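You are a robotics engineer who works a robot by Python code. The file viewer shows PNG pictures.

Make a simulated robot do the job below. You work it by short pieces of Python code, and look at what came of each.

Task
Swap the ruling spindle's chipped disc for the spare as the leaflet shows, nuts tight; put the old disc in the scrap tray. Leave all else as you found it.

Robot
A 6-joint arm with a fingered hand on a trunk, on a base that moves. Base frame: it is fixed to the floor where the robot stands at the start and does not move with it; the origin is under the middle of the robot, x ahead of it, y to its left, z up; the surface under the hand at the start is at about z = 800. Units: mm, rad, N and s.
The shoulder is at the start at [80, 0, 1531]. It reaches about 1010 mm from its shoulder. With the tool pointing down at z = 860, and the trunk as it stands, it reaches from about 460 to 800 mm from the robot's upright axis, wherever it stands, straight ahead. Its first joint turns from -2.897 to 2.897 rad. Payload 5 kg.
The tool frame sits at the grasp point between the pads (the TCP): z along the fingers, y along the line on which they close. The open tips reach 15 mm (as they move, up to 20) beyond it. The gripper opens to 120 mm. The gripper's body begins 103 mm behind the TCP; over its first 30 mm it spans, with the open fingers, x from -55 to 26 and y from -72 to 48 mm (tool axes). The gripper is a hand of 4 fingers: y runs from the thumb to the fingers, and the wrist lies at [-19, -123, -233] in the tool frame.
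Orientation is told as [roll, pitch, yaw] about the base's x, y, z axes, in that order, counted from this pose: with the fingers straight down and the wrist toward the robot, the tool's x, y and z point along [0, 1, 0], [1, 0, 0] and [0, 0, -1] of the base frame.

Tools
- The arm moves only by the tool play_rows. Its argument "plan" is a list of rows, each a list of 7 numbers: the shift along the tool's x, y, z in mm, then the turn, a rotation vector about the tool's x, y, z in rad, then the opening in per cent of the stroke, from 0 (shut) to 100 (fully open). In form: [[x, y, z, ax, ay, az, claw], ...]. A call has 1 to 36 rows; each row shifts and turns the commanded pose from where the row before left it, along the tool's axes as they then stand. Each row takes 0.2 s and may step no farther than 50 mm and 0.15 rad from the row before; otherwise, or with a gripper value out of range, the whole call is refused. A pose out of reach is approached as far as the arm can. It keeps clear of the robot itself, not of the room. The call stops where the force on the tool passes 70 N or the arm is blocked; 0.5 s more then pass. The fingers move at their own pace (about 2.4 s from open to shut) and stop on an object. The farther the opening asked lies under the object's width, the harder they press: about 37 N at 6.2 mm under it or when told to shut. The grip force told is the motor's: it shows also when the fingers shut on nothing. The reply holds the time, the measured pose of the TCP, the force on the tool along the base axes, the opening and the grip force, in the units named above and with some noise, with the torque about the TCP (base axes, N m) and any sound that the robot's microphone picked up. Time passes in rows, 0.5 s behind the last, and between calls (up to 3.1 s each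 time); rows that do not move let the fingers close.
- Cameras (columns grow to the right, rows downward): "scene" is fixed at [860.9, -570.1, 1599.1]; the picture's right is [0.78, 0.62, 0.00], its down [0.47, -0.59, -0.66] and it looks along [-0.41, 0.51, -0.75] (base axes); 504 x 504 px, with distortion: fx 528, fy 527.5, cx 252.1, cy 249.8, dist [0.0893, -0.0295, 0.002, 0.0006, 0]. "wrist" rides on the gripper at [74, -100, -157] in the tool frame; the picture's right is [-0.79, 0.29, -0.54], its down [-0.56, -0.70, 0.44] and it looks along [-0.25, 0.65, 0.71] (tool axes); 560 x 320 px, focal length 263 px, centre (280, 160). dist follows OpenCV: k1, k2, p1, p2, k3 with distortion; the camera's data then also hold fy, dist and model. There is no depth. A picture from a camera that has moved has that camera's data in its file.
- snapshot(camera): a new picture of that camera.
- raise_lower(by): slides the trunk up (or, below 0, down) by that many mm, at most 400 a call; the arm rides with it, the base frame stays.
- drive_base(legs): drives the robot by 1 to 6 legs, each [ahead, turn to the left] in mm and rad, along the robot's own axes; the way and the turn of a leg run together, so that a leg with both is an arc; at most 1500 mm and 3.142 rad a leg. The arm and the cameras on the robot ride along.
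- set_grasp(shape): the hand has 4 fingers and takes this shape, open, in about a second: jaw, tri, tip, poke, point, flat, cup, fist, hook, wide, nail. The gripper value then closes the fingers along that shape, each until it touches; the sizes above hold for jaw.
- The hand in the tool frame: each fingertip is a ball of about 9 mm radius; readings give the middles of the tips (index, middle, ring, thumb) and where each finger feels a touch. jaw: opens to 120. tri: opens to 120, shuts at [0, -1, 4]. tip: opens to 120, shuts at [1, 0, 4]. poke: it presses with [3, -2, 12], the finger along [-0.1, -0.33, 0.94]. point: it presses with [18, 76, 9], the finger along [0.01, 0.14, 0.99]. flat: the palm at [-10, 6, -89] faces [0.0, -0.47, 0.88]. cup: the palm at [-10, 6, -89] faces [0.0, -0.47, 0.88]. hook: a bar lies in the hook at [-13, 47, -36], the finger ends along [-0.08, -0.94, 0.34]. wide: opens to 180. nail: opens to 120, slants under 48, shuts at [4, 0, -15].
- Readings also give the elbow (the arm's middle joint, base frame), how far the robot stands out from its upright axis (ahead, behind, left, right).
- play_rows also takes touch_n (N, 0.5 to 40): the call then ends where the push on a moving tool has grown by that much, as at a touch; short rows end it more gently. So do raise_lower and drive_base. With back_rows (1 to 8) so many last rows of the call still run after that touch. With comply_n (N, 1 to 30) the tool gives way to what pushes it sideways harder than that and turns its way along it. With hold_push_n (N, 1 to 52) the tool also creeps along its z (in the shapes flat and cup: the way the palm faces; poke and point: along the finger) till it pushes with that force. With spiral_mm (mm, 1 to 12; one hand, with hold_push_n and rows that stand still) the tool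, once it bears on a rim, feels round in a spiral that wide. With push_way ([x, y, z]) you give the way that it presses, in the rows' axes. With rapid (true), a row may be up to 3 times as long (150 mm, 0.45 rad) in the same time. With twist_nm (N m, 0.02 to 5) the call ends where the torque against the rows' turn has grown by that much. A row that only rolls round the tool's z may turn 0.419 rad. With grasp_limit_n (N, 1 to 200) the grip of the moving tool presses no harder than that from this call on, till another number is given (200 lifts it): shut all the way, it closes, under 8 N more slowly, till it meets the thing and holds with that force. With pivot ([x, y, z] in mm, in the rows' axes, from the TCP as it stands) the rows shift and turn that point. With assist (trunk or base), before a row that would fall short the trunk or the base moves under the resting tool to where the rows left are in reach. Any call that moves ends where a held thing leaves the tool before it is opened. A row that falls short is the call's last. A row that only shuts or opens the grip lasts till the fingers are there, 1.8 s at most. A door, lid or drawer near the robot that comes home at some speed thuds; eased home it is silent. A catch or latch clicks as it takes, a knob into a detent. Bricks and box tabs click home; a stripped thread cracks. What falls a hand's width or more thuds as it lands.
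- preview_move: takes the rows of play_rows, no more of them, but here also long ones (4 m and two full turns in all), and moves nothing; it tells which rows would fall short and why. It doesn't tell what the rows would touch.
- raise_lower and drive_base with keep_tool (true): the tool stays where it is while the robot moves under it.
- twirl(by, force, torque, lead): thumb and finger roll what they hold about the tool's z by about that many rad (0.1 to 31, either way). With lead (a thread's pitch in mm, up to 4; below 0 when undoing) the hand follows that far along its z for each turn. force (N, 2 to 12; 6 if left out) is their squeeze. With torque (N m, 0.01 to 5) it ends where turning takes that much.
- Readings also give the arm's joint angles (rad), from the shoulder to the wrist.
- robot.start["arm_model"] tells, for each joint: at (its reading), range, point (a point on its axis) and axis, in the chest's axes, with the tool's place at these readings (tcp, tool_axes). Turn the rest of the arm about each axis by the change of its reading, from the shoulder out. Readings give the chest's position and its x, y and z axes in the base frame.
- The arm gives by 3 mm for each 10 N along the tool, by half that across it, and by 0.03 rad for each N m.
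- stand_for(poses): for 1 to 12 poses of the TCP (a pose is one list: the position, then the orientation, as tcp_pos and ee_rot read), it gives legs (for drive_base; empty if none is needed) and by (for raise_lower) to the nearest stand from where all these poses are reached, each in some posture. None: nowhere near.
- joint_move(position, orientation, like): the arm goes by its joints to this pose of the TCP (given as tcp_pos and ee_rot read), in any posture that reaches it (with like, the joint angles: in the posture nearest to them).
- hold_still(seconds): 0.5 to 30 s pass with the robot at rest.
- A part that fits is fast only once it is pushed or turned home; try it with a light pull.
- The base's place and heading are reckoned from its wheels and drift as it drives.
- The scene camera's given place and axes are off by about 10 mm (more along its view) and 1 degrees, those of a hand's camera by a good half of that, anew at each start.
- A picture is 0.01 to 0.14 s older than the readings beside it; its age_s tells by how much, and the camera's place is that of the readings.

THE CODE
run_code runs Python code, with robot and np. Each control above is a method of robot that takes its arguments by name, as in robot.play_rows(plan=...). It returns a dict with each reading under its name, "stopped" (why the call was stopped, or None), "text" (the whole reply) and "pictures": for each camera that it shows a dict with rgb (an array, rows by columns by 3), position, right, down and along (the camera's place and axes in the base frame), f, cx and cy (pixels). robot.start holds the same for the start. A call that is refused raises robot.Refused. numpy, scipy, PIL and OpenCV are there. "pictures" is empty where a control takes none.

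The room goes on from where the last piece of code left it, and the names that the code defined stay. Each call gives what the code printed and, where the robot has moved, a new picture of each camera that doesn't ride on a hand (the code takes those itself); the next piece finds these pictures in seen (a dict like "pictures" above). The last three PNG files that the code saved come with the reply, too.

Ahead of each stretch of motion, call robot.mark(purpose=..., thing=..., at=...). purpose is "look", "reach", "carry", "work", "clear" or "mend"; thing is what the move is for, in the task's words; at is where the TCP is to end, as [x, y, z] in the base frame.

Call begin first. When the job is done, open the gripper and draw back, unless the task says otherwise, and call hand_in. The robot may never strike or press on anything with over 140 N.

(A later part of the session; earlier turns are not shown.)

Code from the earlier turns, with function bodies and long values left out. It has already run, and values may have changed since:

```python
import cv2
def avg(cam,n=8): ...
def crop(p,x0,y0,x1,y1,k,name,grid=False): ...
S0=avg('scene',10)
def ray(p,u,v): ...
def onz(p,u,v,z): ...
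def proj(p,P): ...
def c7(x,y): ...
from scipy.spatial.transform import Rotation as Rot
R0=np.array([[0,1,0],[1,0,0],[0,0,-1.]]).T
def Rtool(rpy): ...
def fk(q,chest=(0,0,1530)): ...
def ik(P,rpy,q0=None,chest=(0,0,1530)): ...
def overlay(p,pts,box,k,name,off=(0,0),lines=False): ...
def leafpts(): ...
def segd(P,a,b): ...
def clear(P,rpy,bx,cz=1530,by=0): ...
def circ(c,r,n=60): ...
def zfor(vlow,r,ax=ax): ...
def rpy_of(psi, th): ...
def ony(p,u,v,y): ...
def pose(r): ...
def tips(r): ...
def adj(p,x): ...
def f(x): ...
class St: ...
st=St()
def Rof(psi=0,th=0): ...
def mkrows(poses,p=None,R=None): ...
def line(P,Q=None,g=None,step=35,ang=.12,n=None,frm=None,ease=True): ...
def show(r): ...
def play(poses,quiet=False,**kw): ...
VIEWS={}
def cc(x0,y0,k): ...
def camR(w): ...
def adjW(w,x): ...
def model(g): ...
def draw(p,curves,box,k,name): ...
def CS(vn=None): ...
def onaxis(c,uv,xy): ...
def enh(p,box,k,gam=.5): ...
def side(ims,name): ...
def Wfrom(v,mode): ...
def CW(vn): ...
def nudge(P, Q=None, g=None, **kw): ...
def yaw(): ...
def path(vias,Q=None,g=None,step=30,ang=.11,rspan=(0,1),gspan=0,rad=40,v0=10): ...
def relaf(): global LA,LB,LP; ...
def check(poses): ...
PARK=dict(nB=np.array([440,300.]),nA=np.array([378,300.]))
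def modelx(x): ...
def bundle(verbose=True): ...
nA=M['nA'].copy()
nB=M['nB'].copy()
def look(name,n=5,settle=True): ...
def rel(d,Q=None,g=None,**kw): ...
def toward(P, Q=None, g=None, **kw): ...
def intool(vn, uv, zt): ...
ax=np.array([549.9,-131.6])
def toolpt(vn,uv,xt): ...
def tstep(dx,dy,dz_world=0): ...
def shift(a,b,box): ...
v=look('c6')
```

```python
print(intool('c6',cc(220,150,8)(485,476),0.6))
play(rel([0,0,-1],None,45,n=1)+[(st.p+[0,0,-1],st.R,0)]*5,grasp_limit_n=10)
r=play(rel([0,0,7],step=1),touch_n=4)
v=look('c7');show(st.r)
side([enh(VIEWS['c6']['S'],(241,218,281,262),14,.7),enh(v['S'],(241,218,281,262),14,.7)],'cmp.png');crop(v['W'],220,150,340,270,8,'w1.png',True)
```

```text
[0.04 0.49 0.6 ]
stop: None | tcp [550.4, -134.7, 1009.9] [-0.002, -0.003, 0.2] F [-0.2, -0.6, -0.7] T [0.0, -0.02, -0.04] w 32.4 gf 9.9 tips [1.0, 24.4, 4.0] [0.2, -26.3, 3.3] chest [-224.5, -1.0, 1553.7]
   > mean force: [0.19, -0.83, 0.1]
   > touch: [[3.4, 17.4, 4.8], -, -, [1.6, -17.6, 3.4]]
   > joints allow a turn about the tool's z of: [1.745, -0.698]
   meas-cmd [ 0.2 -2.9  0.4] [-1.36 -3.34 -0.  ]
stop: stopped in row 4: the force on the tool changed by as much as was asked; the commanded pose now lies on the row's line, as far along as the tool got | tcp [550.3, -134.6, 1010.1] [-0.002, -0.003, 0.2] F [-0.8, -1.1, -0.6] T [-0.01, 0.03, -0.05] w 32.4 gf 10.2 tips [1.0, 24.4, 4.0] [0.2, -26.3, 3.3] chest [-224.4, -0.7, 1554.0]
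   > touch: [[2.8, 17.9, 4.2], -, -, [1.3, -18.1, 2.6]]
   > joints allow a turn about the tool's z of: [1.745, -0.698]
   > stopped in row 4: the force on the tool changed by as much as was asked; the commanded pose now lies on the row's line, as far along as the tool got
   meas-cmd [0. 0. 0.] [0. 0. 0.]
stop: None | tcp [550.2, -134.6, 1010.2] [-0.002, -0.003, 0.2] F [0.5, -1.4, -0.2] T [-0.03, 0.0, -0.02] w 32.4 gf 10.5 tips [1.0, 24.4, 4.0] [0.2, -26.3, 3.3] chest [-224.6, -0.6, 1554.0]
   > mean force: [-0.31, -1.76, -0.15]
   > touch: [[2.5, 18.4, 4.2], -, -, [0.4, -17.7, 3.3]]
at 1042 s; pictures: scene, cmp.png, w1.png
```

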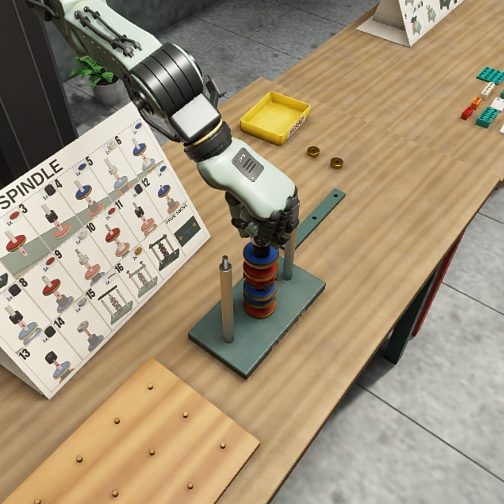

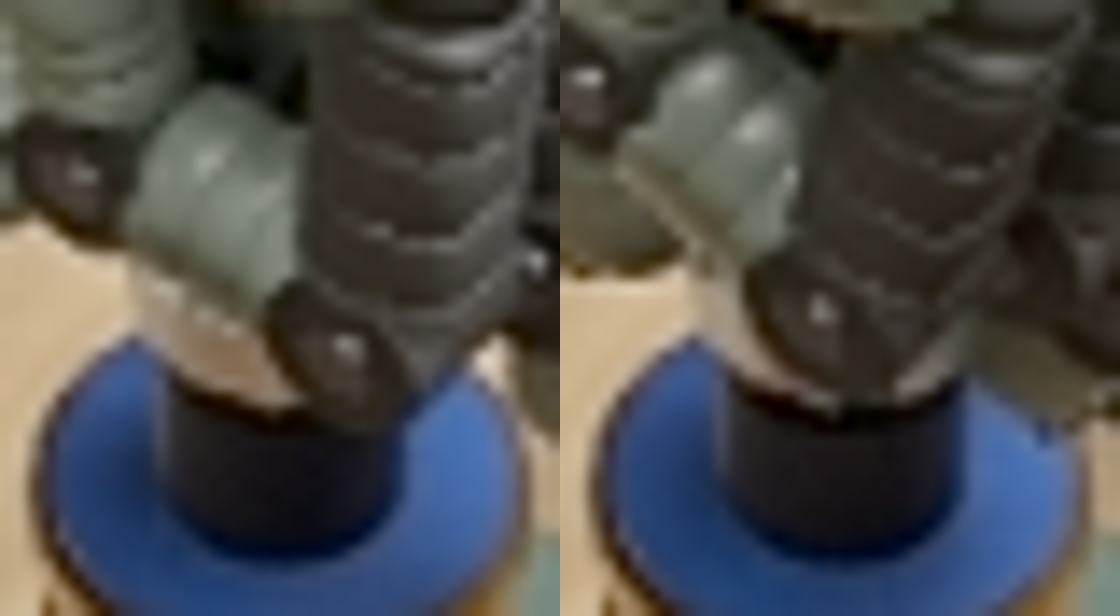

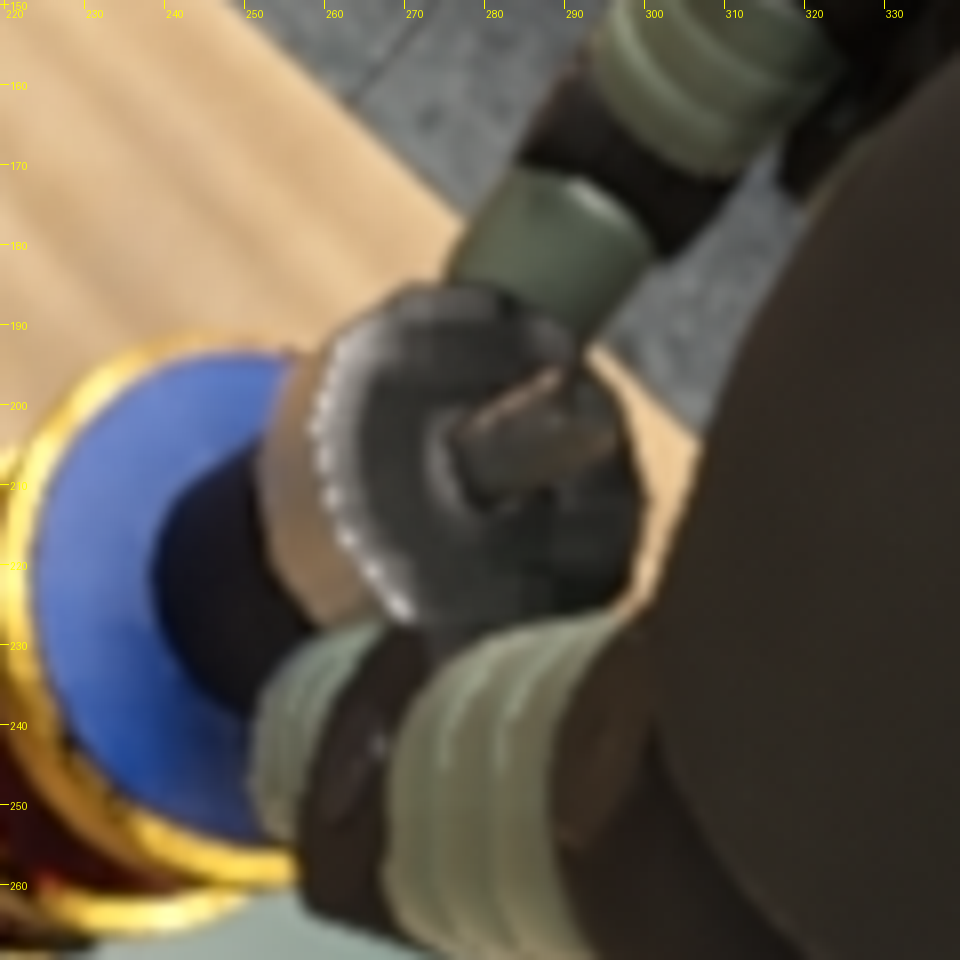

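```python
print(intool('c7',cc(220,150,8)(480,468),-1.0))
robot.mark(purpose='work',thing='spindle nut',at=[550,-132,1013])
st.g=0
play(rel(tstep(1.5,0),None,0,n=1))
r=robot.twirl(by=-3.1,force=8,lead=-1.0);show(r);st.r=r;print(r['t'])
v=look('c8',settle=False)
side([enh(VIEWS['c6']['S'],(241,218,281,262),14,.7),enh(v['S'],(241,218,281,262),14,.7)],'cmp.png');crop(v['W'],220,150,340,270,8,'w1.png',True)
```

```text
[ 1.46 -0.12 -1.  ]
stop: None | tcp [550.7, -134.0, 1009.6] [-0.004, -0.003, 0.2] F [0.7, -3.6, -0.2] T [-0.04, 0.0, -0.03] w 32.4 gf 10.2 tips [1.0, 24.4, 4.0] [0.2, -26.3, 3.3] chest [-224.7, -0.9, 1553.9]
   > touch: [[2.3, 17.9, 4.5], -, -, [0.6, -18.1, 3.4]]
   > joints allow a turn about the tool's z of: [1.745, -0.698]
   meas-cmd [ 0.7  -0.87 -0.5 ] [-1.96 -0.4  -0.01]
stop: None | tcp [550.6, -133.9, 1013.1] [-0.002, -0.007, 0.136] F [-0.4, -0.4, 0.5] T [0.0, -0.01, 0.02] w 65.4 gf 0.2 tips [-0.3, 41.2, 5.2] [0.0, -42.8, 3.6] chest [-226.0, 0.2, 1553.8]
   > mean force: [-0.01, 0.21, -0.1]
   > fingers rolled: -3.107
   > strokes: 4
1096.3
at 1096 s; pictures: scene, cmp.png, w1.png
```

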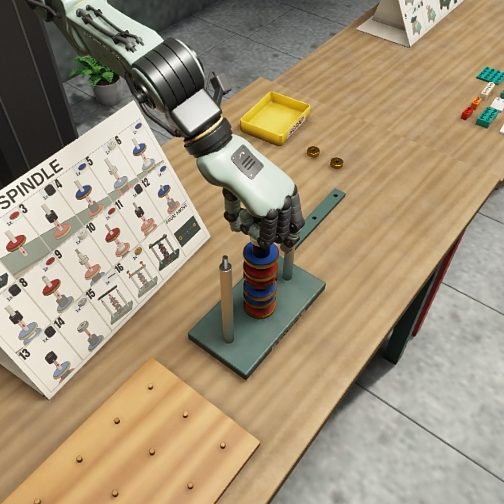

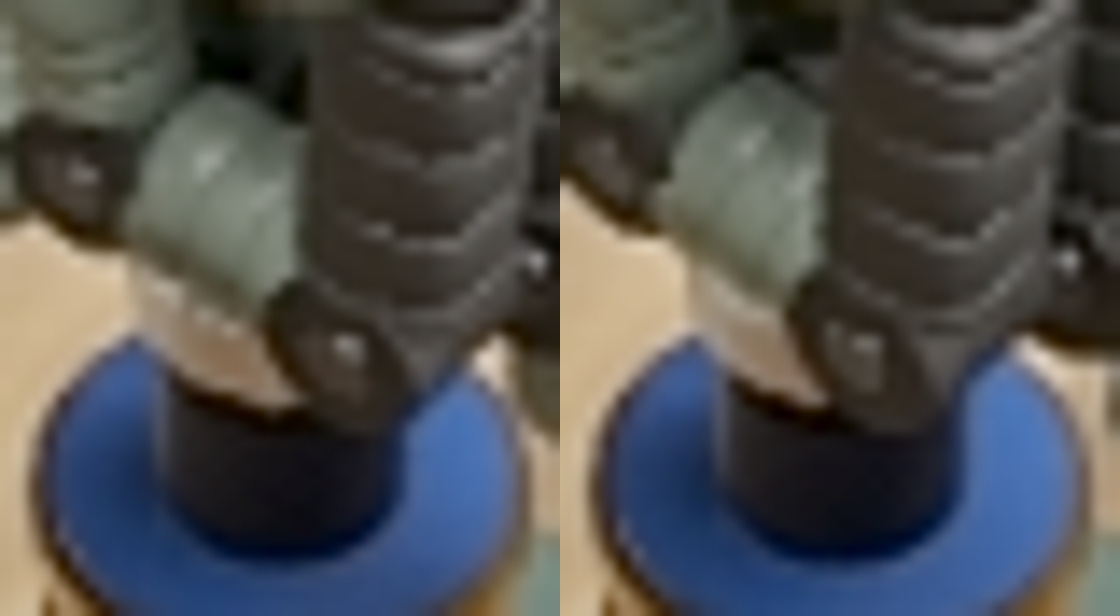

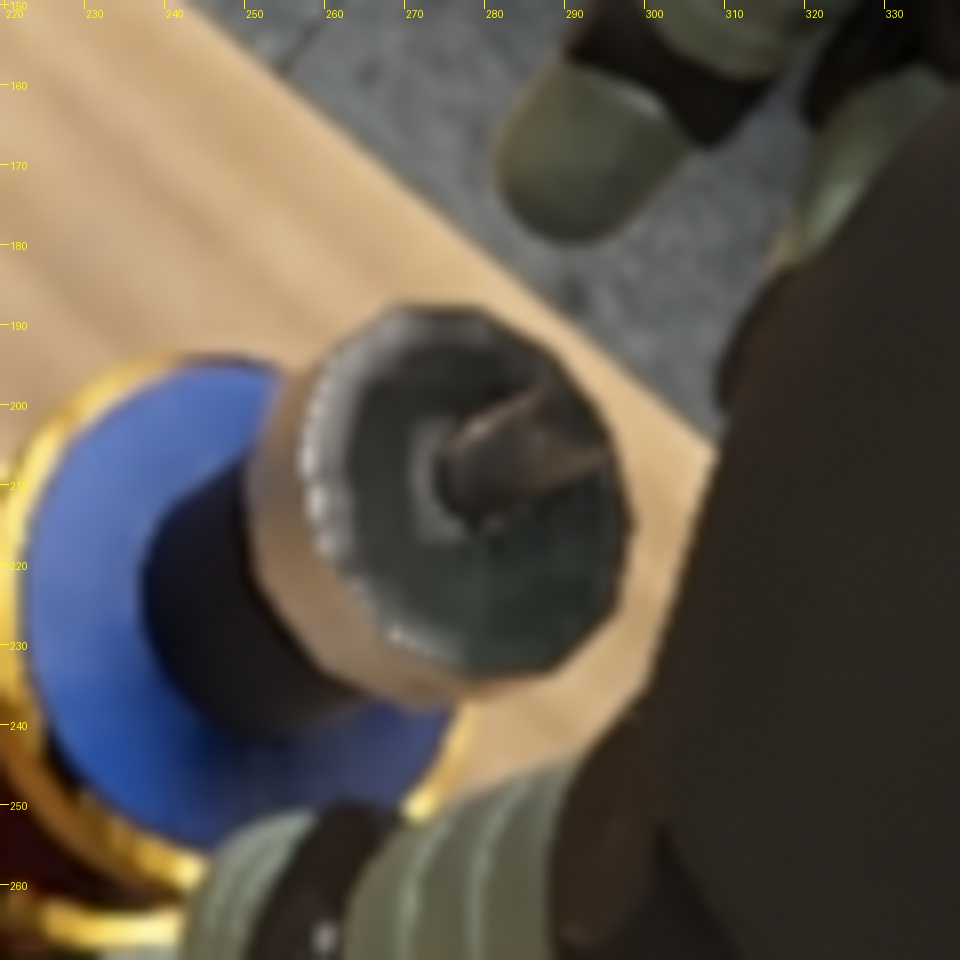

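```python
o=intool('c8',cc(220,150,8)(467,488),1.3);print(o)
st.p,st.R=pose(st.r);st.g=54
play(rel(tstep(o[0]+.3,o[1],-1.5),None,37,n=1))
v=look('c9');crop(v['W'],220,150,340,270,8,'w0.png',True)
r=robot.twirl(by=-5,force=8,lead=-1.0);show(r);st.r=r;print(r['t'])
v=look('c10',settle=False)
side([enh(VIEWS['c6']['S'],(241,218,281,262),14,.7),enh(v['S'],(241,218,281,262),14,.7)],'cmp.png');crop(v['W'],220,150,340,270,8,'w1.png',True)
```

```text
[ 1.   -1.15  1.3 ]
stop: None | tcp [548.3, -133.3, 1011.9] [-0.002, -0.007, 0.136] F [-0.4, -0.1, -0.3] T [-0.03, 0.01, 0.03] w 51.7 gf 2.5 tips [0.0, 34.1, 4.8] [-0.1, -36.9, 3.6] chest [-226.1, 0.3, 1553.8]
   > joints allow a turn about the tool's z of: [1.745, -0.698]
   meas-cmd [-0.99 -0.53  0.31] [0. 0. 0.]
stop: it has come off its thread and is still held | tcp [549.0, -132.9, 1015.6] [-0.009, -0.005, 0.481] F [0.0, -0.3, -0.8] T [-0.01, -0.03, -0.01] w 33.7 gf 8.1 tips [1.0, 23.9, 4.3] [0.4, -25.5, 3.3] chest [-225.9, 0.1, 1553.8]
   > touch: [[1.7, 17.3, 3.7], -, -, [-1.2, -18.0, 3.5]]
   > fingers rolled: -2.443
   > strokes: 2
   > stopped: it has come off its thread and is still held
1120.4
at 1120 s; pictures: scene, w0.png, cmp.png, w1.png
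```

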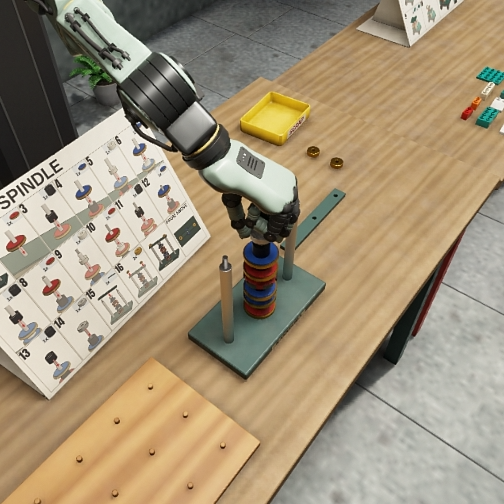

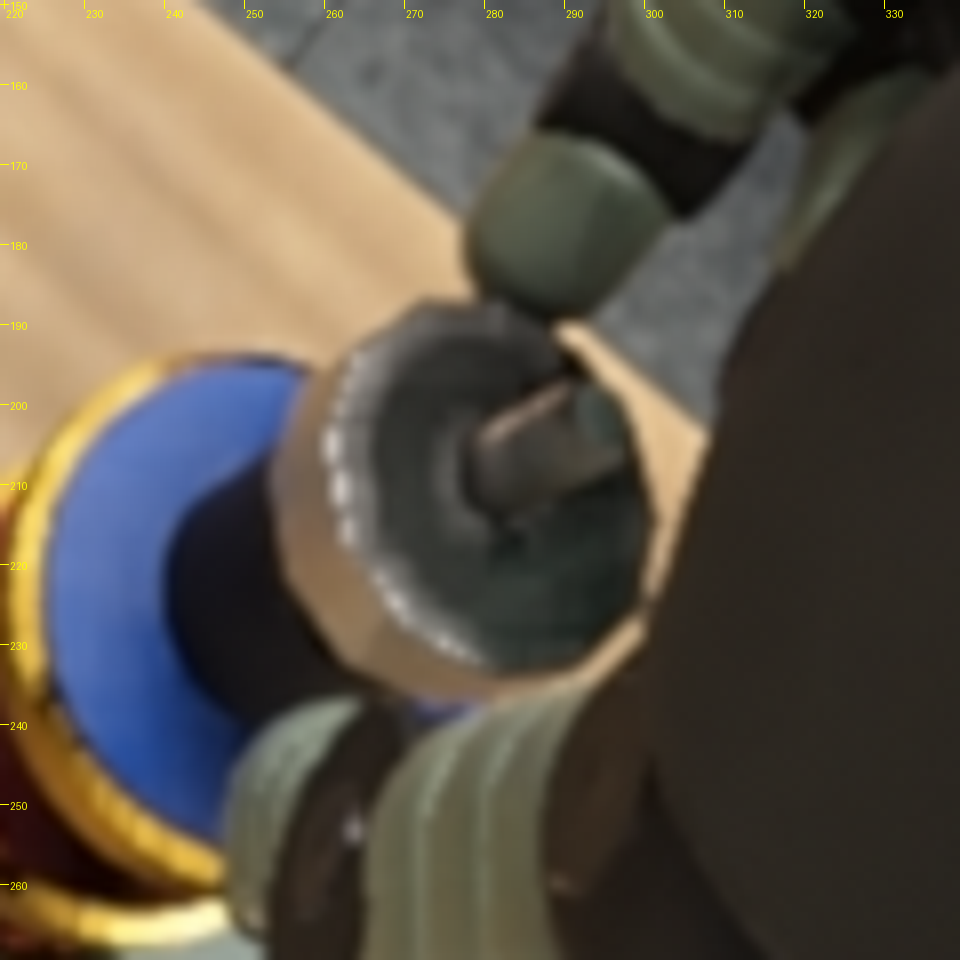

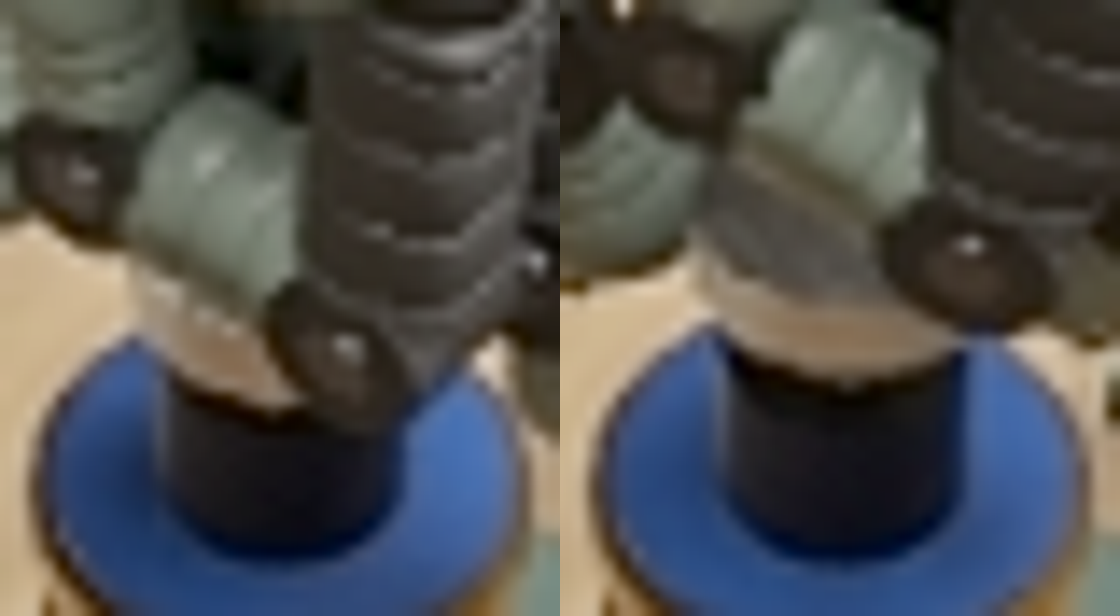

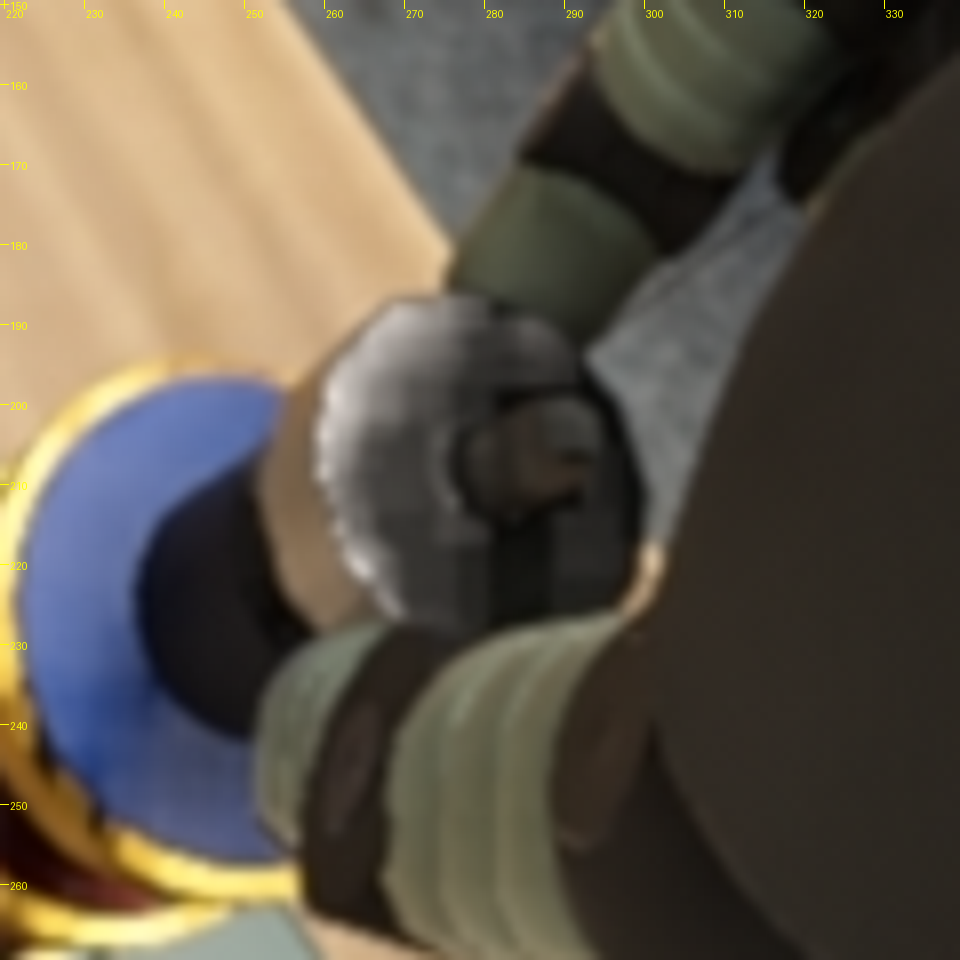

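```python
st.p,st.R=pose(st.r);st.g=0
PARK['nS']=np.array([395,368.])
robot.mark(purpose='carry',thing='spindle nut',at=[395,368,816])
r=play(rel([0,0,30],step=3),touch_n=5)
if not r['stopped']:
    ps=path([st.p+[0,0,42],[510,20,1092],[410,300,990],[*PARK['nS'],890],[*PARK['nS'],828]],Rof(.45),0,step=40,rspan=(.08,.8),rad=[25,100,100,40])
    if check(ps):
        play(ps)
        r=play(rel([0,0,-18],step=2),touch_n=2)
v=look('p9',settle=False);crop(v['W'],220,160,330,270,6,'w1.png',True);crop(v['S'],235,200,290,300,10,'s1.png',True)
```

```text
stop: None | tcp [548.4, -133.2, 1046.0] [-0.009, -0.005, 0.481] F [1.4, 0.2, -0.5] T [0.01, -0.01, 0.05] w 31.7 gf 9.9 tips [0.4, 22.4, 4.8] [0.0, -25.1, 3.0] chest [-225.9, 0.1, 1553.8]
   > touch: [[1.6, 16.9, 5.1], -, -, [-1.1, -17.5, 3.6]]
   > joints allow a turn about the tool's z of: [2.094, -0.524]
   meas-cmd [-0.6 -0.3  0.4] [0. 0. 0.]
21 rows; leaflet clearance 158 ik 0.0 every row is in reach
stop: None | tcp [392.7, 369.6, 830.4] [0.006, 0.002, 0.451] F [0.1, 0.6, -0.6] T [0.02, -0.02, -0.01] w 31.8 gf 9.7 tips [0.4, 22.4, 4.8] [0.0, -25.1, 3.0] chest [-225.8, 0.7, 1553.8]
   > touch: [[2.4, 17.3, 4.6], -, -, [-1.1, -18.4, 2.6]]
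   > joints allow a turn about the tool's z of: [0.698, -0.698]
   meas-cmd [-2.3  1.6  2.4] [4.53 4.41 0.99]
stop: stopped in row 9: the force on the tool changed by as much as was asked; the commanded pose now lies on the row's line, as far along as the tool got | tcp [393.7, 368.4, 815.1] [0.006, 0.002, 0.451] F [0.4, -0.3, 0.3] T [0.04, -0.09, 0.0] w 31.7 gf 10.1 tips [0.4, 22.4, 4.8] [0.0, -25.1, 3.0] chest [-226.1, 0.4, 1553.8]
   > touch: [[2.4, 17.3, 5.7], -, -, [-0.8, -18.0, 3.4]]
   > joints allow a turn about the tool's z of: [0.524, -0.524]
   > stopped in row 9: the force on the tool changed by as much as was asked; the commanded pose now lies on the row's line, as far along as the tool got
   meas-cmd [0. 0. 0.] [0. 0. 0.]
at 1130 s; pictures: scene, w1.png, s1.png
```

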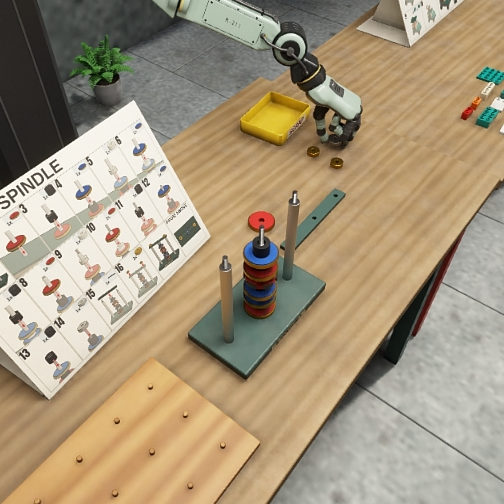

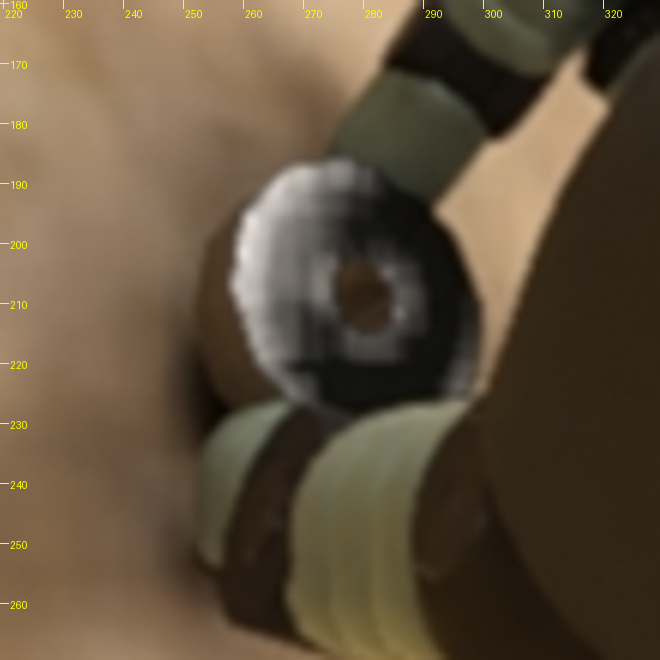

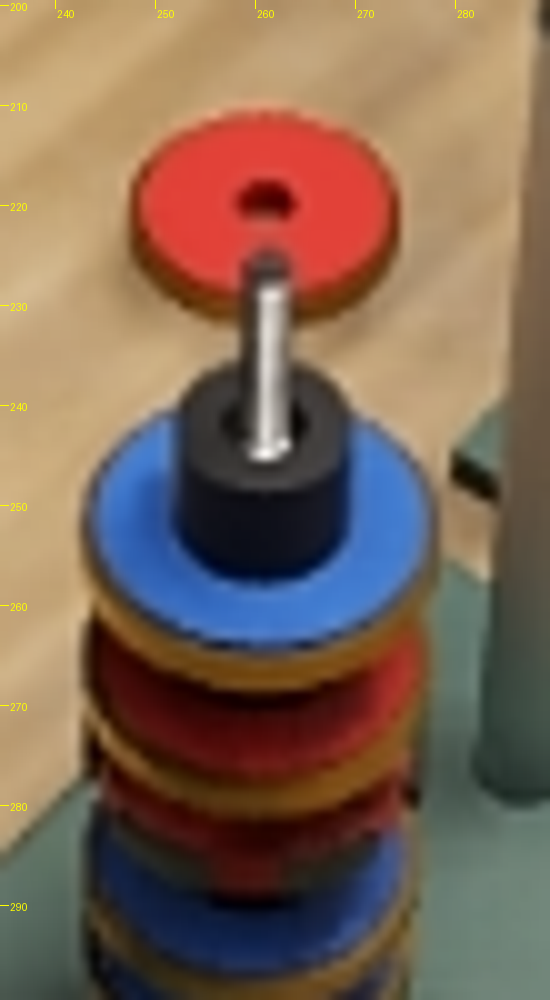

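```python
h6=cc(220,0,6);k10=cc(250,120,10);l10=cc(250,140,10)
print('open: PIP',toolpt('v1',h6(1000,735),-4),'DIP',toolpt('v1',h6(997,875),-7),'MCP',toolpt('v1',h6(1020,465),8),'thumb',toolpt('v1',h6(580,520),-11),toolpt('v1',h6(515,655),-9),VIEWS['v1']['r']['fingertips'])
print('53: PIP',toolpt('v3',l10(772,315),-4),'DIP',toolpt('v3',l10(700,485),-7),'thumb IP',toolpt('v3',l10(200,213),-9),toolpt('v2',cc(220,60,6)(312,350),-11))
print('index outer edge 53',toolpt('v3',l10(895,285),12),toolpt('v1',h6(1078,715),12))
for nm,P,Q in [('deep',(550,-131.6,918),Rof(-1.57,.44)),('deep',(550,-131.6,918),Rof(-1.65,.44)),('top',(550,-131.6,1060),Rof(-1.6,.44)),('spare',(417,47,815),Rof(-1.6,.44)),('park',(330,130,815),Rof(-1.6,.44)),('park',(430,215,815),Rof(-1.6,.44)),('tray',(235,345,830),Rof(-1.2,.44))]:
    rp=Rot.from_matrix(Q@R0.T).as_euler('xyz');c=clear(P,rp,-225,1553.7)
    print(nm,P,c,robot.preview_move(plan=mkrows([(st.p+[0,0,250],st.R,50),(np.array(P,float)+[0,0,100],Q,50),(np.array(P,float),Q,50)]))['text'].split('\n')[0])
```

```text
open: PIP [ -4.    55.9  -49.13] DIP [ -7.    63.95 -18.44] MCP [   8.     41.72 -100.44] thumb [-11.   -46.83 -63.55] [ -9.   -61.06 -22.34] [[1.5, 68.2, 3.7], [-11.1, -4.5, -53.7], [-32.8, -9.2, -59.4], [0.4, -70.7, 2.2]]
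53: PIP [ -4.    49.55 -45.53] DIP [ -7.    43.66 -12.43] thumb IP [ -9.  -45.2 -19. ] [-11.   -46.46 -61.39]
index outer edge 53 [ 12.    59.71 -45.53] [ 12.    65.4  -49.31]
deep (550, -131.6, 918) (0, [119, 114, 209], array([ 0.02,  0.58, -0.  ,  0.76, -0.76, -1.04,  2.  ])) every row is in reach
deep (550, -131.6, 918) (0, [128, 126, 215], array([-0.  ,  0.63, -0.  ,  0.68, -0.79, -1.08,  2.11])) every row is in reach
top (550, -131.6, 1060) (0, [154, 154, 282], array([ 0.01,  0.54, -0.  ,  1.26, -0.66, -1.41,  1.72])) every row is in reach
spare (417, 47, 815) (0, [197, 188, 191], array([-0.37,  0.38, -0.  ,  0.78, -0.83, -1.2 ,  2.45])) every row is in reach
park (330, 130, 815) (0, [261, 257, 272], array([-0.62,  0.25,  0.  ,  0.98, -0.77, -1.41,  2.57])) every row is in reach
park (430, 215, 815) (28, [301, 301, 339], array([-0.62,  0.72,  0.  ,  0.21, -0.82, -1.15,  2.79])) would fall short: row 3 (row 3: the arm is stretched; short by 51.0 mm and 0.0 rad; the last pose is in reach with the trunk moved by -150.0 mm; with assist the robot looks for a place from which the rows are in reach)
tray (235, 345, 830) (0, [367, 373, 454], array([-1.07,  0.32,  0.  ,  0.91, -0.75, -1.46,  2.6 ])) every row is in reach
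at 1130 s; pictures: scene
```

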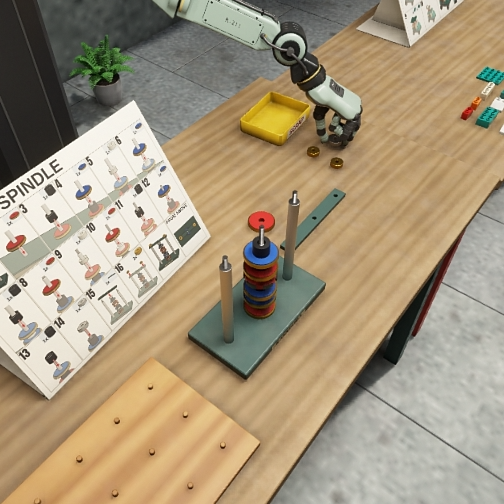

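```python
TH=.44;QS=Rof(-1.57,TH);PIN=np.array([.5,0,4.])
def tcp_for(P,Q): return np.array(P,float)-Q@PIN
robot.mark(purpose='clear',thing='spindle nut',at=[395,368,870])
st.R=Rof(.45)
play([(st.p+[0,0,.5],st.R,39)]*2,quiet=True)
v=look('p10',settle=False);crop(v['W'],220,160,330,270,6,'w0.png',True)
T=tcp_for([*ax,1042],QS)
ps=path([st.p+[0,0,150],[440,150,1085],[T[0],T[1],1085],T],QS,39,step=40,ang=.13,rspan=(.07,.85),rad=[80,100,30])
if check(ps):
    robot.mark(purpose='reach',thing='top black spacer',at=list(map(float,tcp_for([*ax,989],QS))))
    play(ps);v=look('d1');show(st.r)
    draw(CW('d1'),[circ((*ax,1029),2.5,14),circ((*ax,997),14),circ((*ax,973),14),circ((*ax,973),28),circ(nA-[0,0,1.5],3,12),circ(nB-[0,0,1.5],3,12)],(100,100,400,320),5,'w1.png')
    crop(v['S'],130,90,330,300,5,'s1.png')
```

```text
23 rows; leaflet clearance 146 ik 0.0 every row is in reach
stop: None | tcp [550.0, -130.9, 1046.1] [0.443, 0.003, -1.569] F [-0.4, -0.4, -0.5] T [0.0, -0.01, -0.02] w 47.9 gf 0.1 tips [-0.3, 32.9, 5.1] [0.4, -33.0, 2.3] chest [-226.0, 0.3, 1553.8]
   > joints allow a turn about the tool's z of: [1.396, -3.491]
   meas-cmd [2.26 0.7  0.69] [ 3. -3.  1.]
stop: None | tcp [549.9, -131.1, 1045.9] [0.443, 0.003, -1.569] F [-0.5, 0.8, 0.2] T [0.01, 0.02, -0.02] w 47.9 gf 0.0 tips [-0.3, 32.9, 5.1] [0.4, -33.0, 2.3] chest [-226.1, 0.3, 1553.8]
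   > mean force: [-0.11, 0.3, 0.27]
at 1137 s; pictures: scene, w0.png, w1.png, s1.png
```

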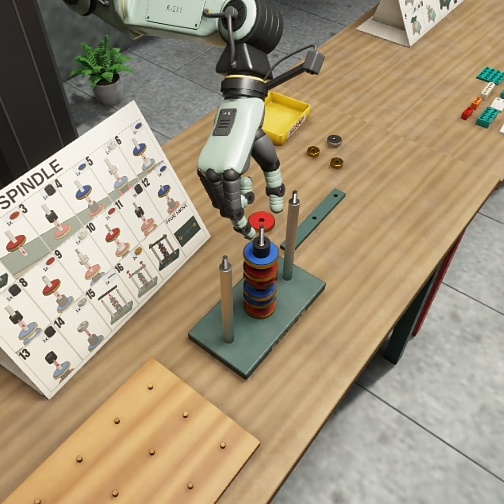

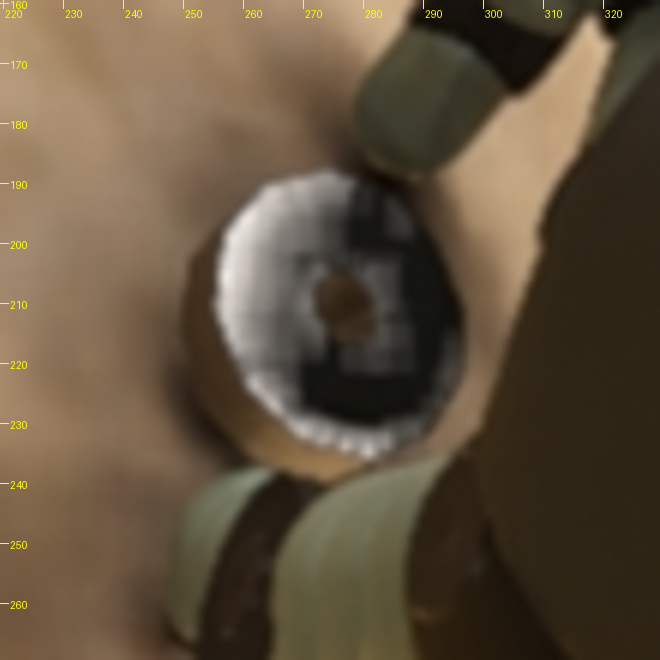

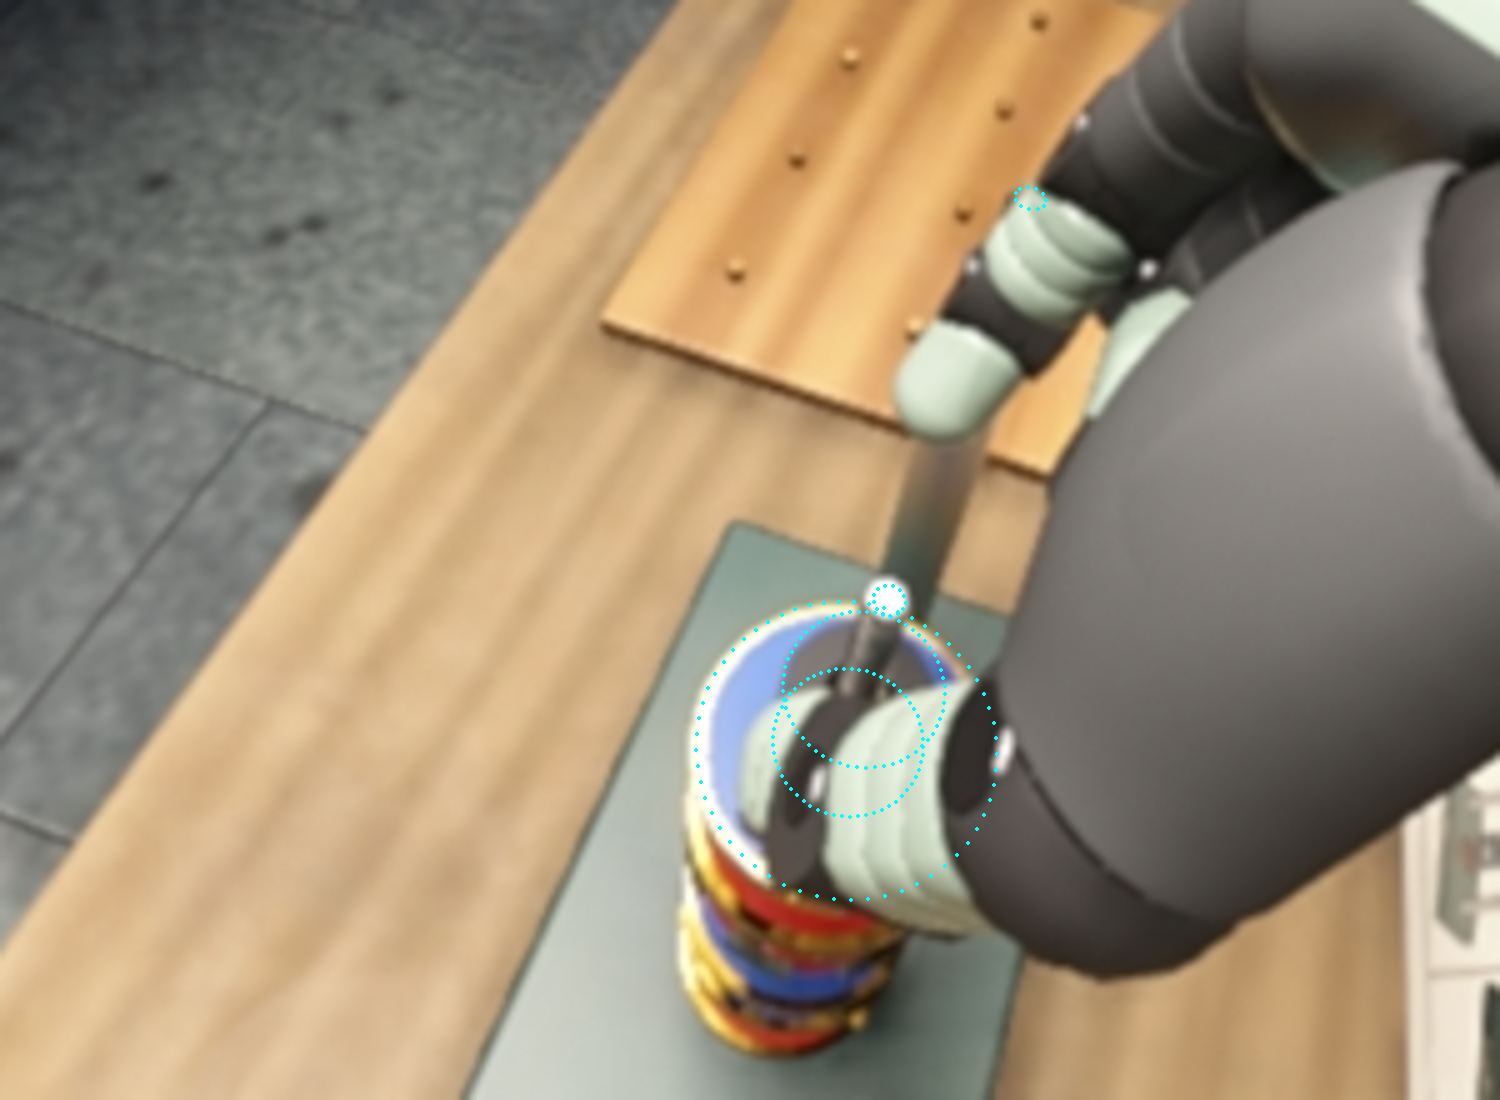

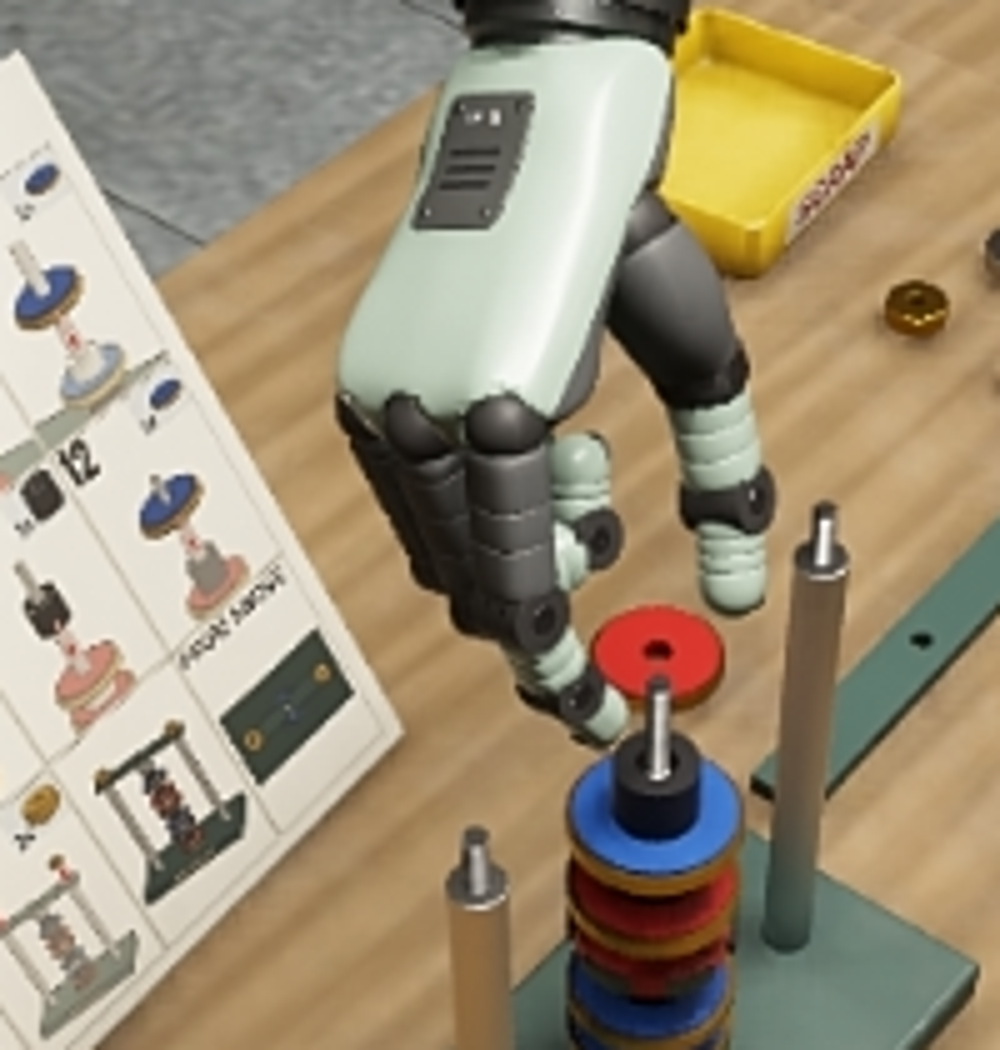

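```python
def pinch(r=None):
    p,R=pose(st.r if r is None else r);return p+R@PIN
def offs(vn,uv,z): return onz(CW(vn),*uv,z)-pinch(VIEWS[vn]['r'])
o=offs('d1',cc(100,100,5)(887,599),1029);print(o)
dz=989-pinch()[2]
r=play(path([st.p+[o[0],o[1],-15],st.p+[o[0],o[1],dz]],None,35,step=14,rad=8,v0=6))
r=play(rel([0,0,0],None,0,n=1),grasp_limit_n=8)
v=look('d2');show(st.r)
draw(CW('d2'),[circ((*ax,1029),2.5,14),circ((*ax,997),14),circ((*ax,973),28)],(220,130,340,270),7,'w1.png')
crop(v['S'],215,170,305,290,8,'s1.png')
```

```text
[ -1.68  -0.63 -13.5 ]
stop: None | tcp [548.2, -131.0, 989.9] [0.44, 0.003, -1.568] F [-0.2, 0.0, -0.5] T [0.01, 0.01, 0.0] w 41.8 gf 0.0 tips [-1.0, 29.6, 4.1] [0.2, -30.6, 2.2] chest [-225.8, 0.3, 1553.8]
   > joints allow a turn about the tool's z of: [1.047, -3.142]
   meas-cmd [ 2.14  1.23 -2.01] [3.   0.01 2.  ]
stop: None | tcp [547.2, -133.1, 991.4] [0.443, 0.001, -1.571] F [-0.6, -1.5, -0.1] T [-0.03, 0.0, 0.0] w 22.5 gf 8.3 tips [2.4, 20.0, 4.7] [-0.3, -21.8, 3.0] chest [-226.0, 0.2, 1553.8]
   > mean force: [0.0, -0.45, 0.07]
   > touch: [[0.8, 14.8, 4.2], -, -, [0.2, -14.3, 2.5]]
   > joints allow a turn about the tool's z of: [1.047, -3.142]
   meas-cmd [ 1.14 -0.87 -0.51] [ 1. -3. -1.]
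stop: None | tcp [547.3, -133.1, 991.6] [0.444, 0.001, -1.571] F [-0.5, -0.6, 0.8] T [0.0, -0.03, 0.0] w 22.0 gf 8.9 tips [1.1, 19.5, 4.6] [-0.3, -21.8, 3.0] chest [-226.0, -0.0, 1553.8]
   > mean force: [0.06, -1.65, 0.0]
   > touch: [[0.4, 14.1, 3.6], -, -, [0.6, -13.7, 3.7]]
at 1140 s; pictures: scene, w1.png, s1.png
```

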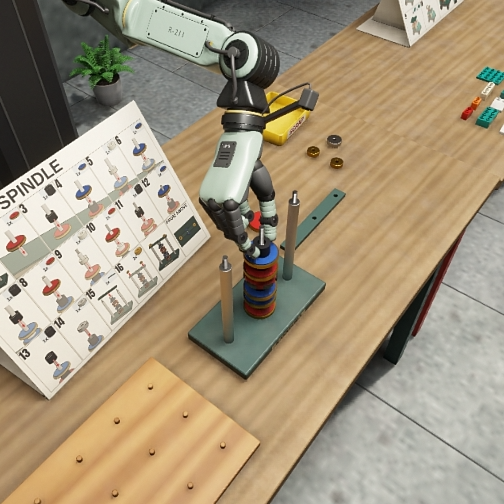

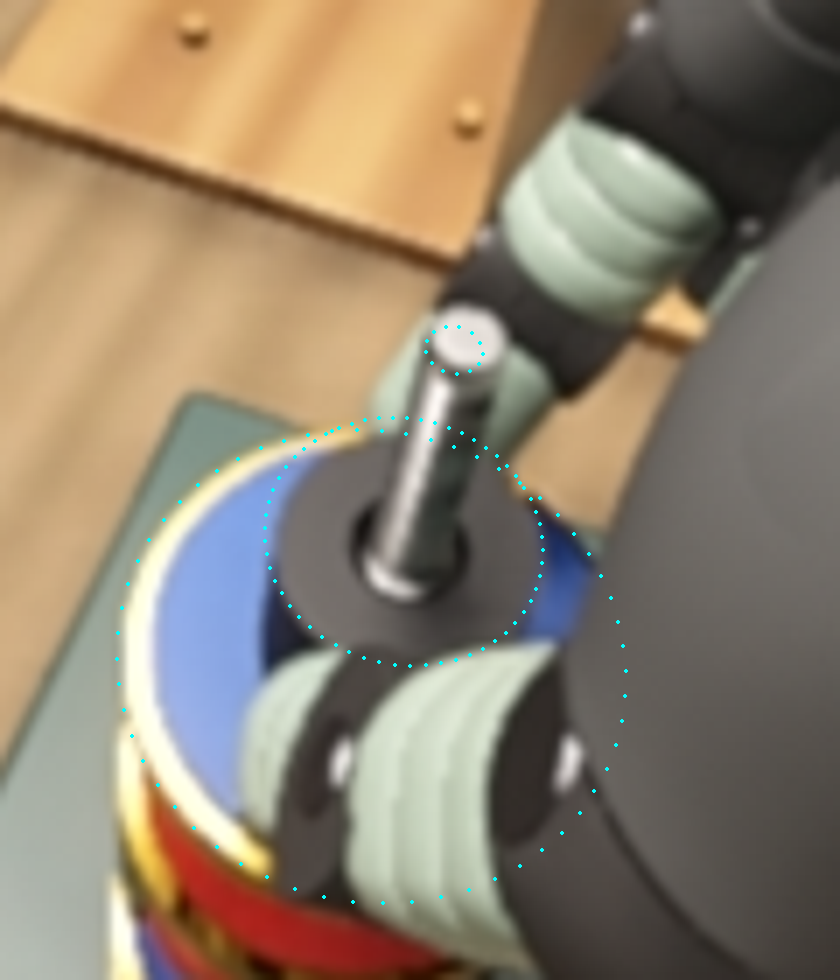

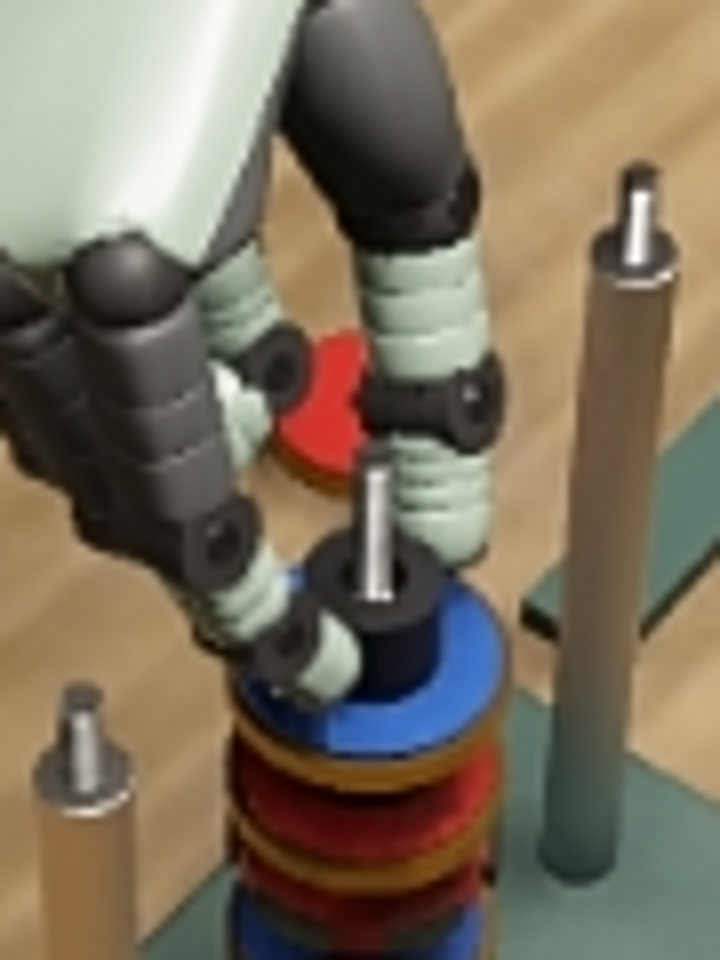

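```python
ZT=802.5;QP=Rof(-1.3,TH);GR={}
def unstack(name,xy,Q,below,thing):
    # below: how far the part's underside lies under the pinch
    z0=pinch()[2];GR[name]=dict(p=st.p.copy(),z=z0,below=below,Q=Q)
    T=tcp_for([*xy,ZT+max(below,9.5)+11],Q)
    robot.mark(purpose='carry',thing=thing,at=list(map(float,T-[0,0,11])))
    r=play(rel([0,0,1034+below-z0],step=5),touch_n=6)
    if r['stopped']: return False
    top=st.p+[0,0,28]
    ps=path([top,[(top[0]+T[0])/2-15,(top[1]+T[1])/2,top[2]],[T[0],T[1],930],T],Q,0,step=38,rspan=(.15,.8),rad=[20,90,60])
    if not check(ps): return False
    play(ps)
    r=play(rel([0,0,-18],step=2),touch_n=2)
    GR[name]['set']=st.p.copy()
    return True
PARK['k1']=np.array([322,200.])
unstack('k1',PARK['k1'],QP,15,'top black spacer')
v=look('p11',settle=False);crop(v['W'],220,160,330,270,6,'w1.png',True);crop(v['S'],230,90,350,210,7,'s1.png',True)
```

```text
stop: None | tcp [548.6, -131.8, 1050.1] [0.445, 0.004, -1.566] F [-0.1, -0.7, -0.4] T [0.02, -0.02, 0.0] w 21.5 gf 8.5 tips [1.1, 19.5, 4.6] [-0.3, -21.8, 3.0] chest [-226.0, 0.3, 1553.8]
   > touch: [[-0.2, 13.7, 3.9], -, -, [1.6, -14.3, 4.3]]
   > joints allow a turn about the tool's z of: [1.396, -3.665]
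   meas-cmd [ 2.54  0.43 -2.6 ] [ 4.01 -4.99  3.99]
18 rows; leaflet clearance 152 ik 0.0 every row is in reach
stop: None | tcp [320.6, 200.7, 829.1] [0.438, 0.008, -1.298] F [0.9, 0.1, -0.2] T [0.04, -0.02, 0.0] w 21.6 gf 7.9 tips [1.1, 19.5, 4.6] [-0.3, -21.8, 3.0] chest [-226.0, 0.5, 1553.8]
   > touch: [[0.2, 12.8, 4.5], -, -, [2.3, -13.9, 4.2]]
   > joints allow a turn about the tool's z of: [1.047, -1.396]
   meas-cmd [ 0.68  1.28 -2.81] [7.17 4.07 2.01]
stop: stopped in row 8: the force on the tool changed by as much as was asked; the commanded pose now lies on the row's line, as far along as the tool got | tcp [319.5, 200.6, 820.3] [0.437, 0.008, -1.299] F [-0.1, 1.5, 0.4] T [0.01, 0.04, -0.02] w 22.0 gf 7.7 tips [1.1, 19.5, 4.6] [-0.3, -21.8, 3.0] chest [-226.2, 0.3, 1553.8]
   > touch: [[0.0, 13.3, 4.0], -, -, [1.9, -14.2, 3.3]]
   > joints allow a turn about the tool's z of: [1.047, -1.396]
   > stopped in row 8: the force on the tool changed by as much as was asked; the commanded pose now lies on the row's line, as far along as the tool got
   meas-cmd [0. 0. 0.] [0. 0. 0.]
at 1149 s; pictures: scene, w1.png, s1.png
```

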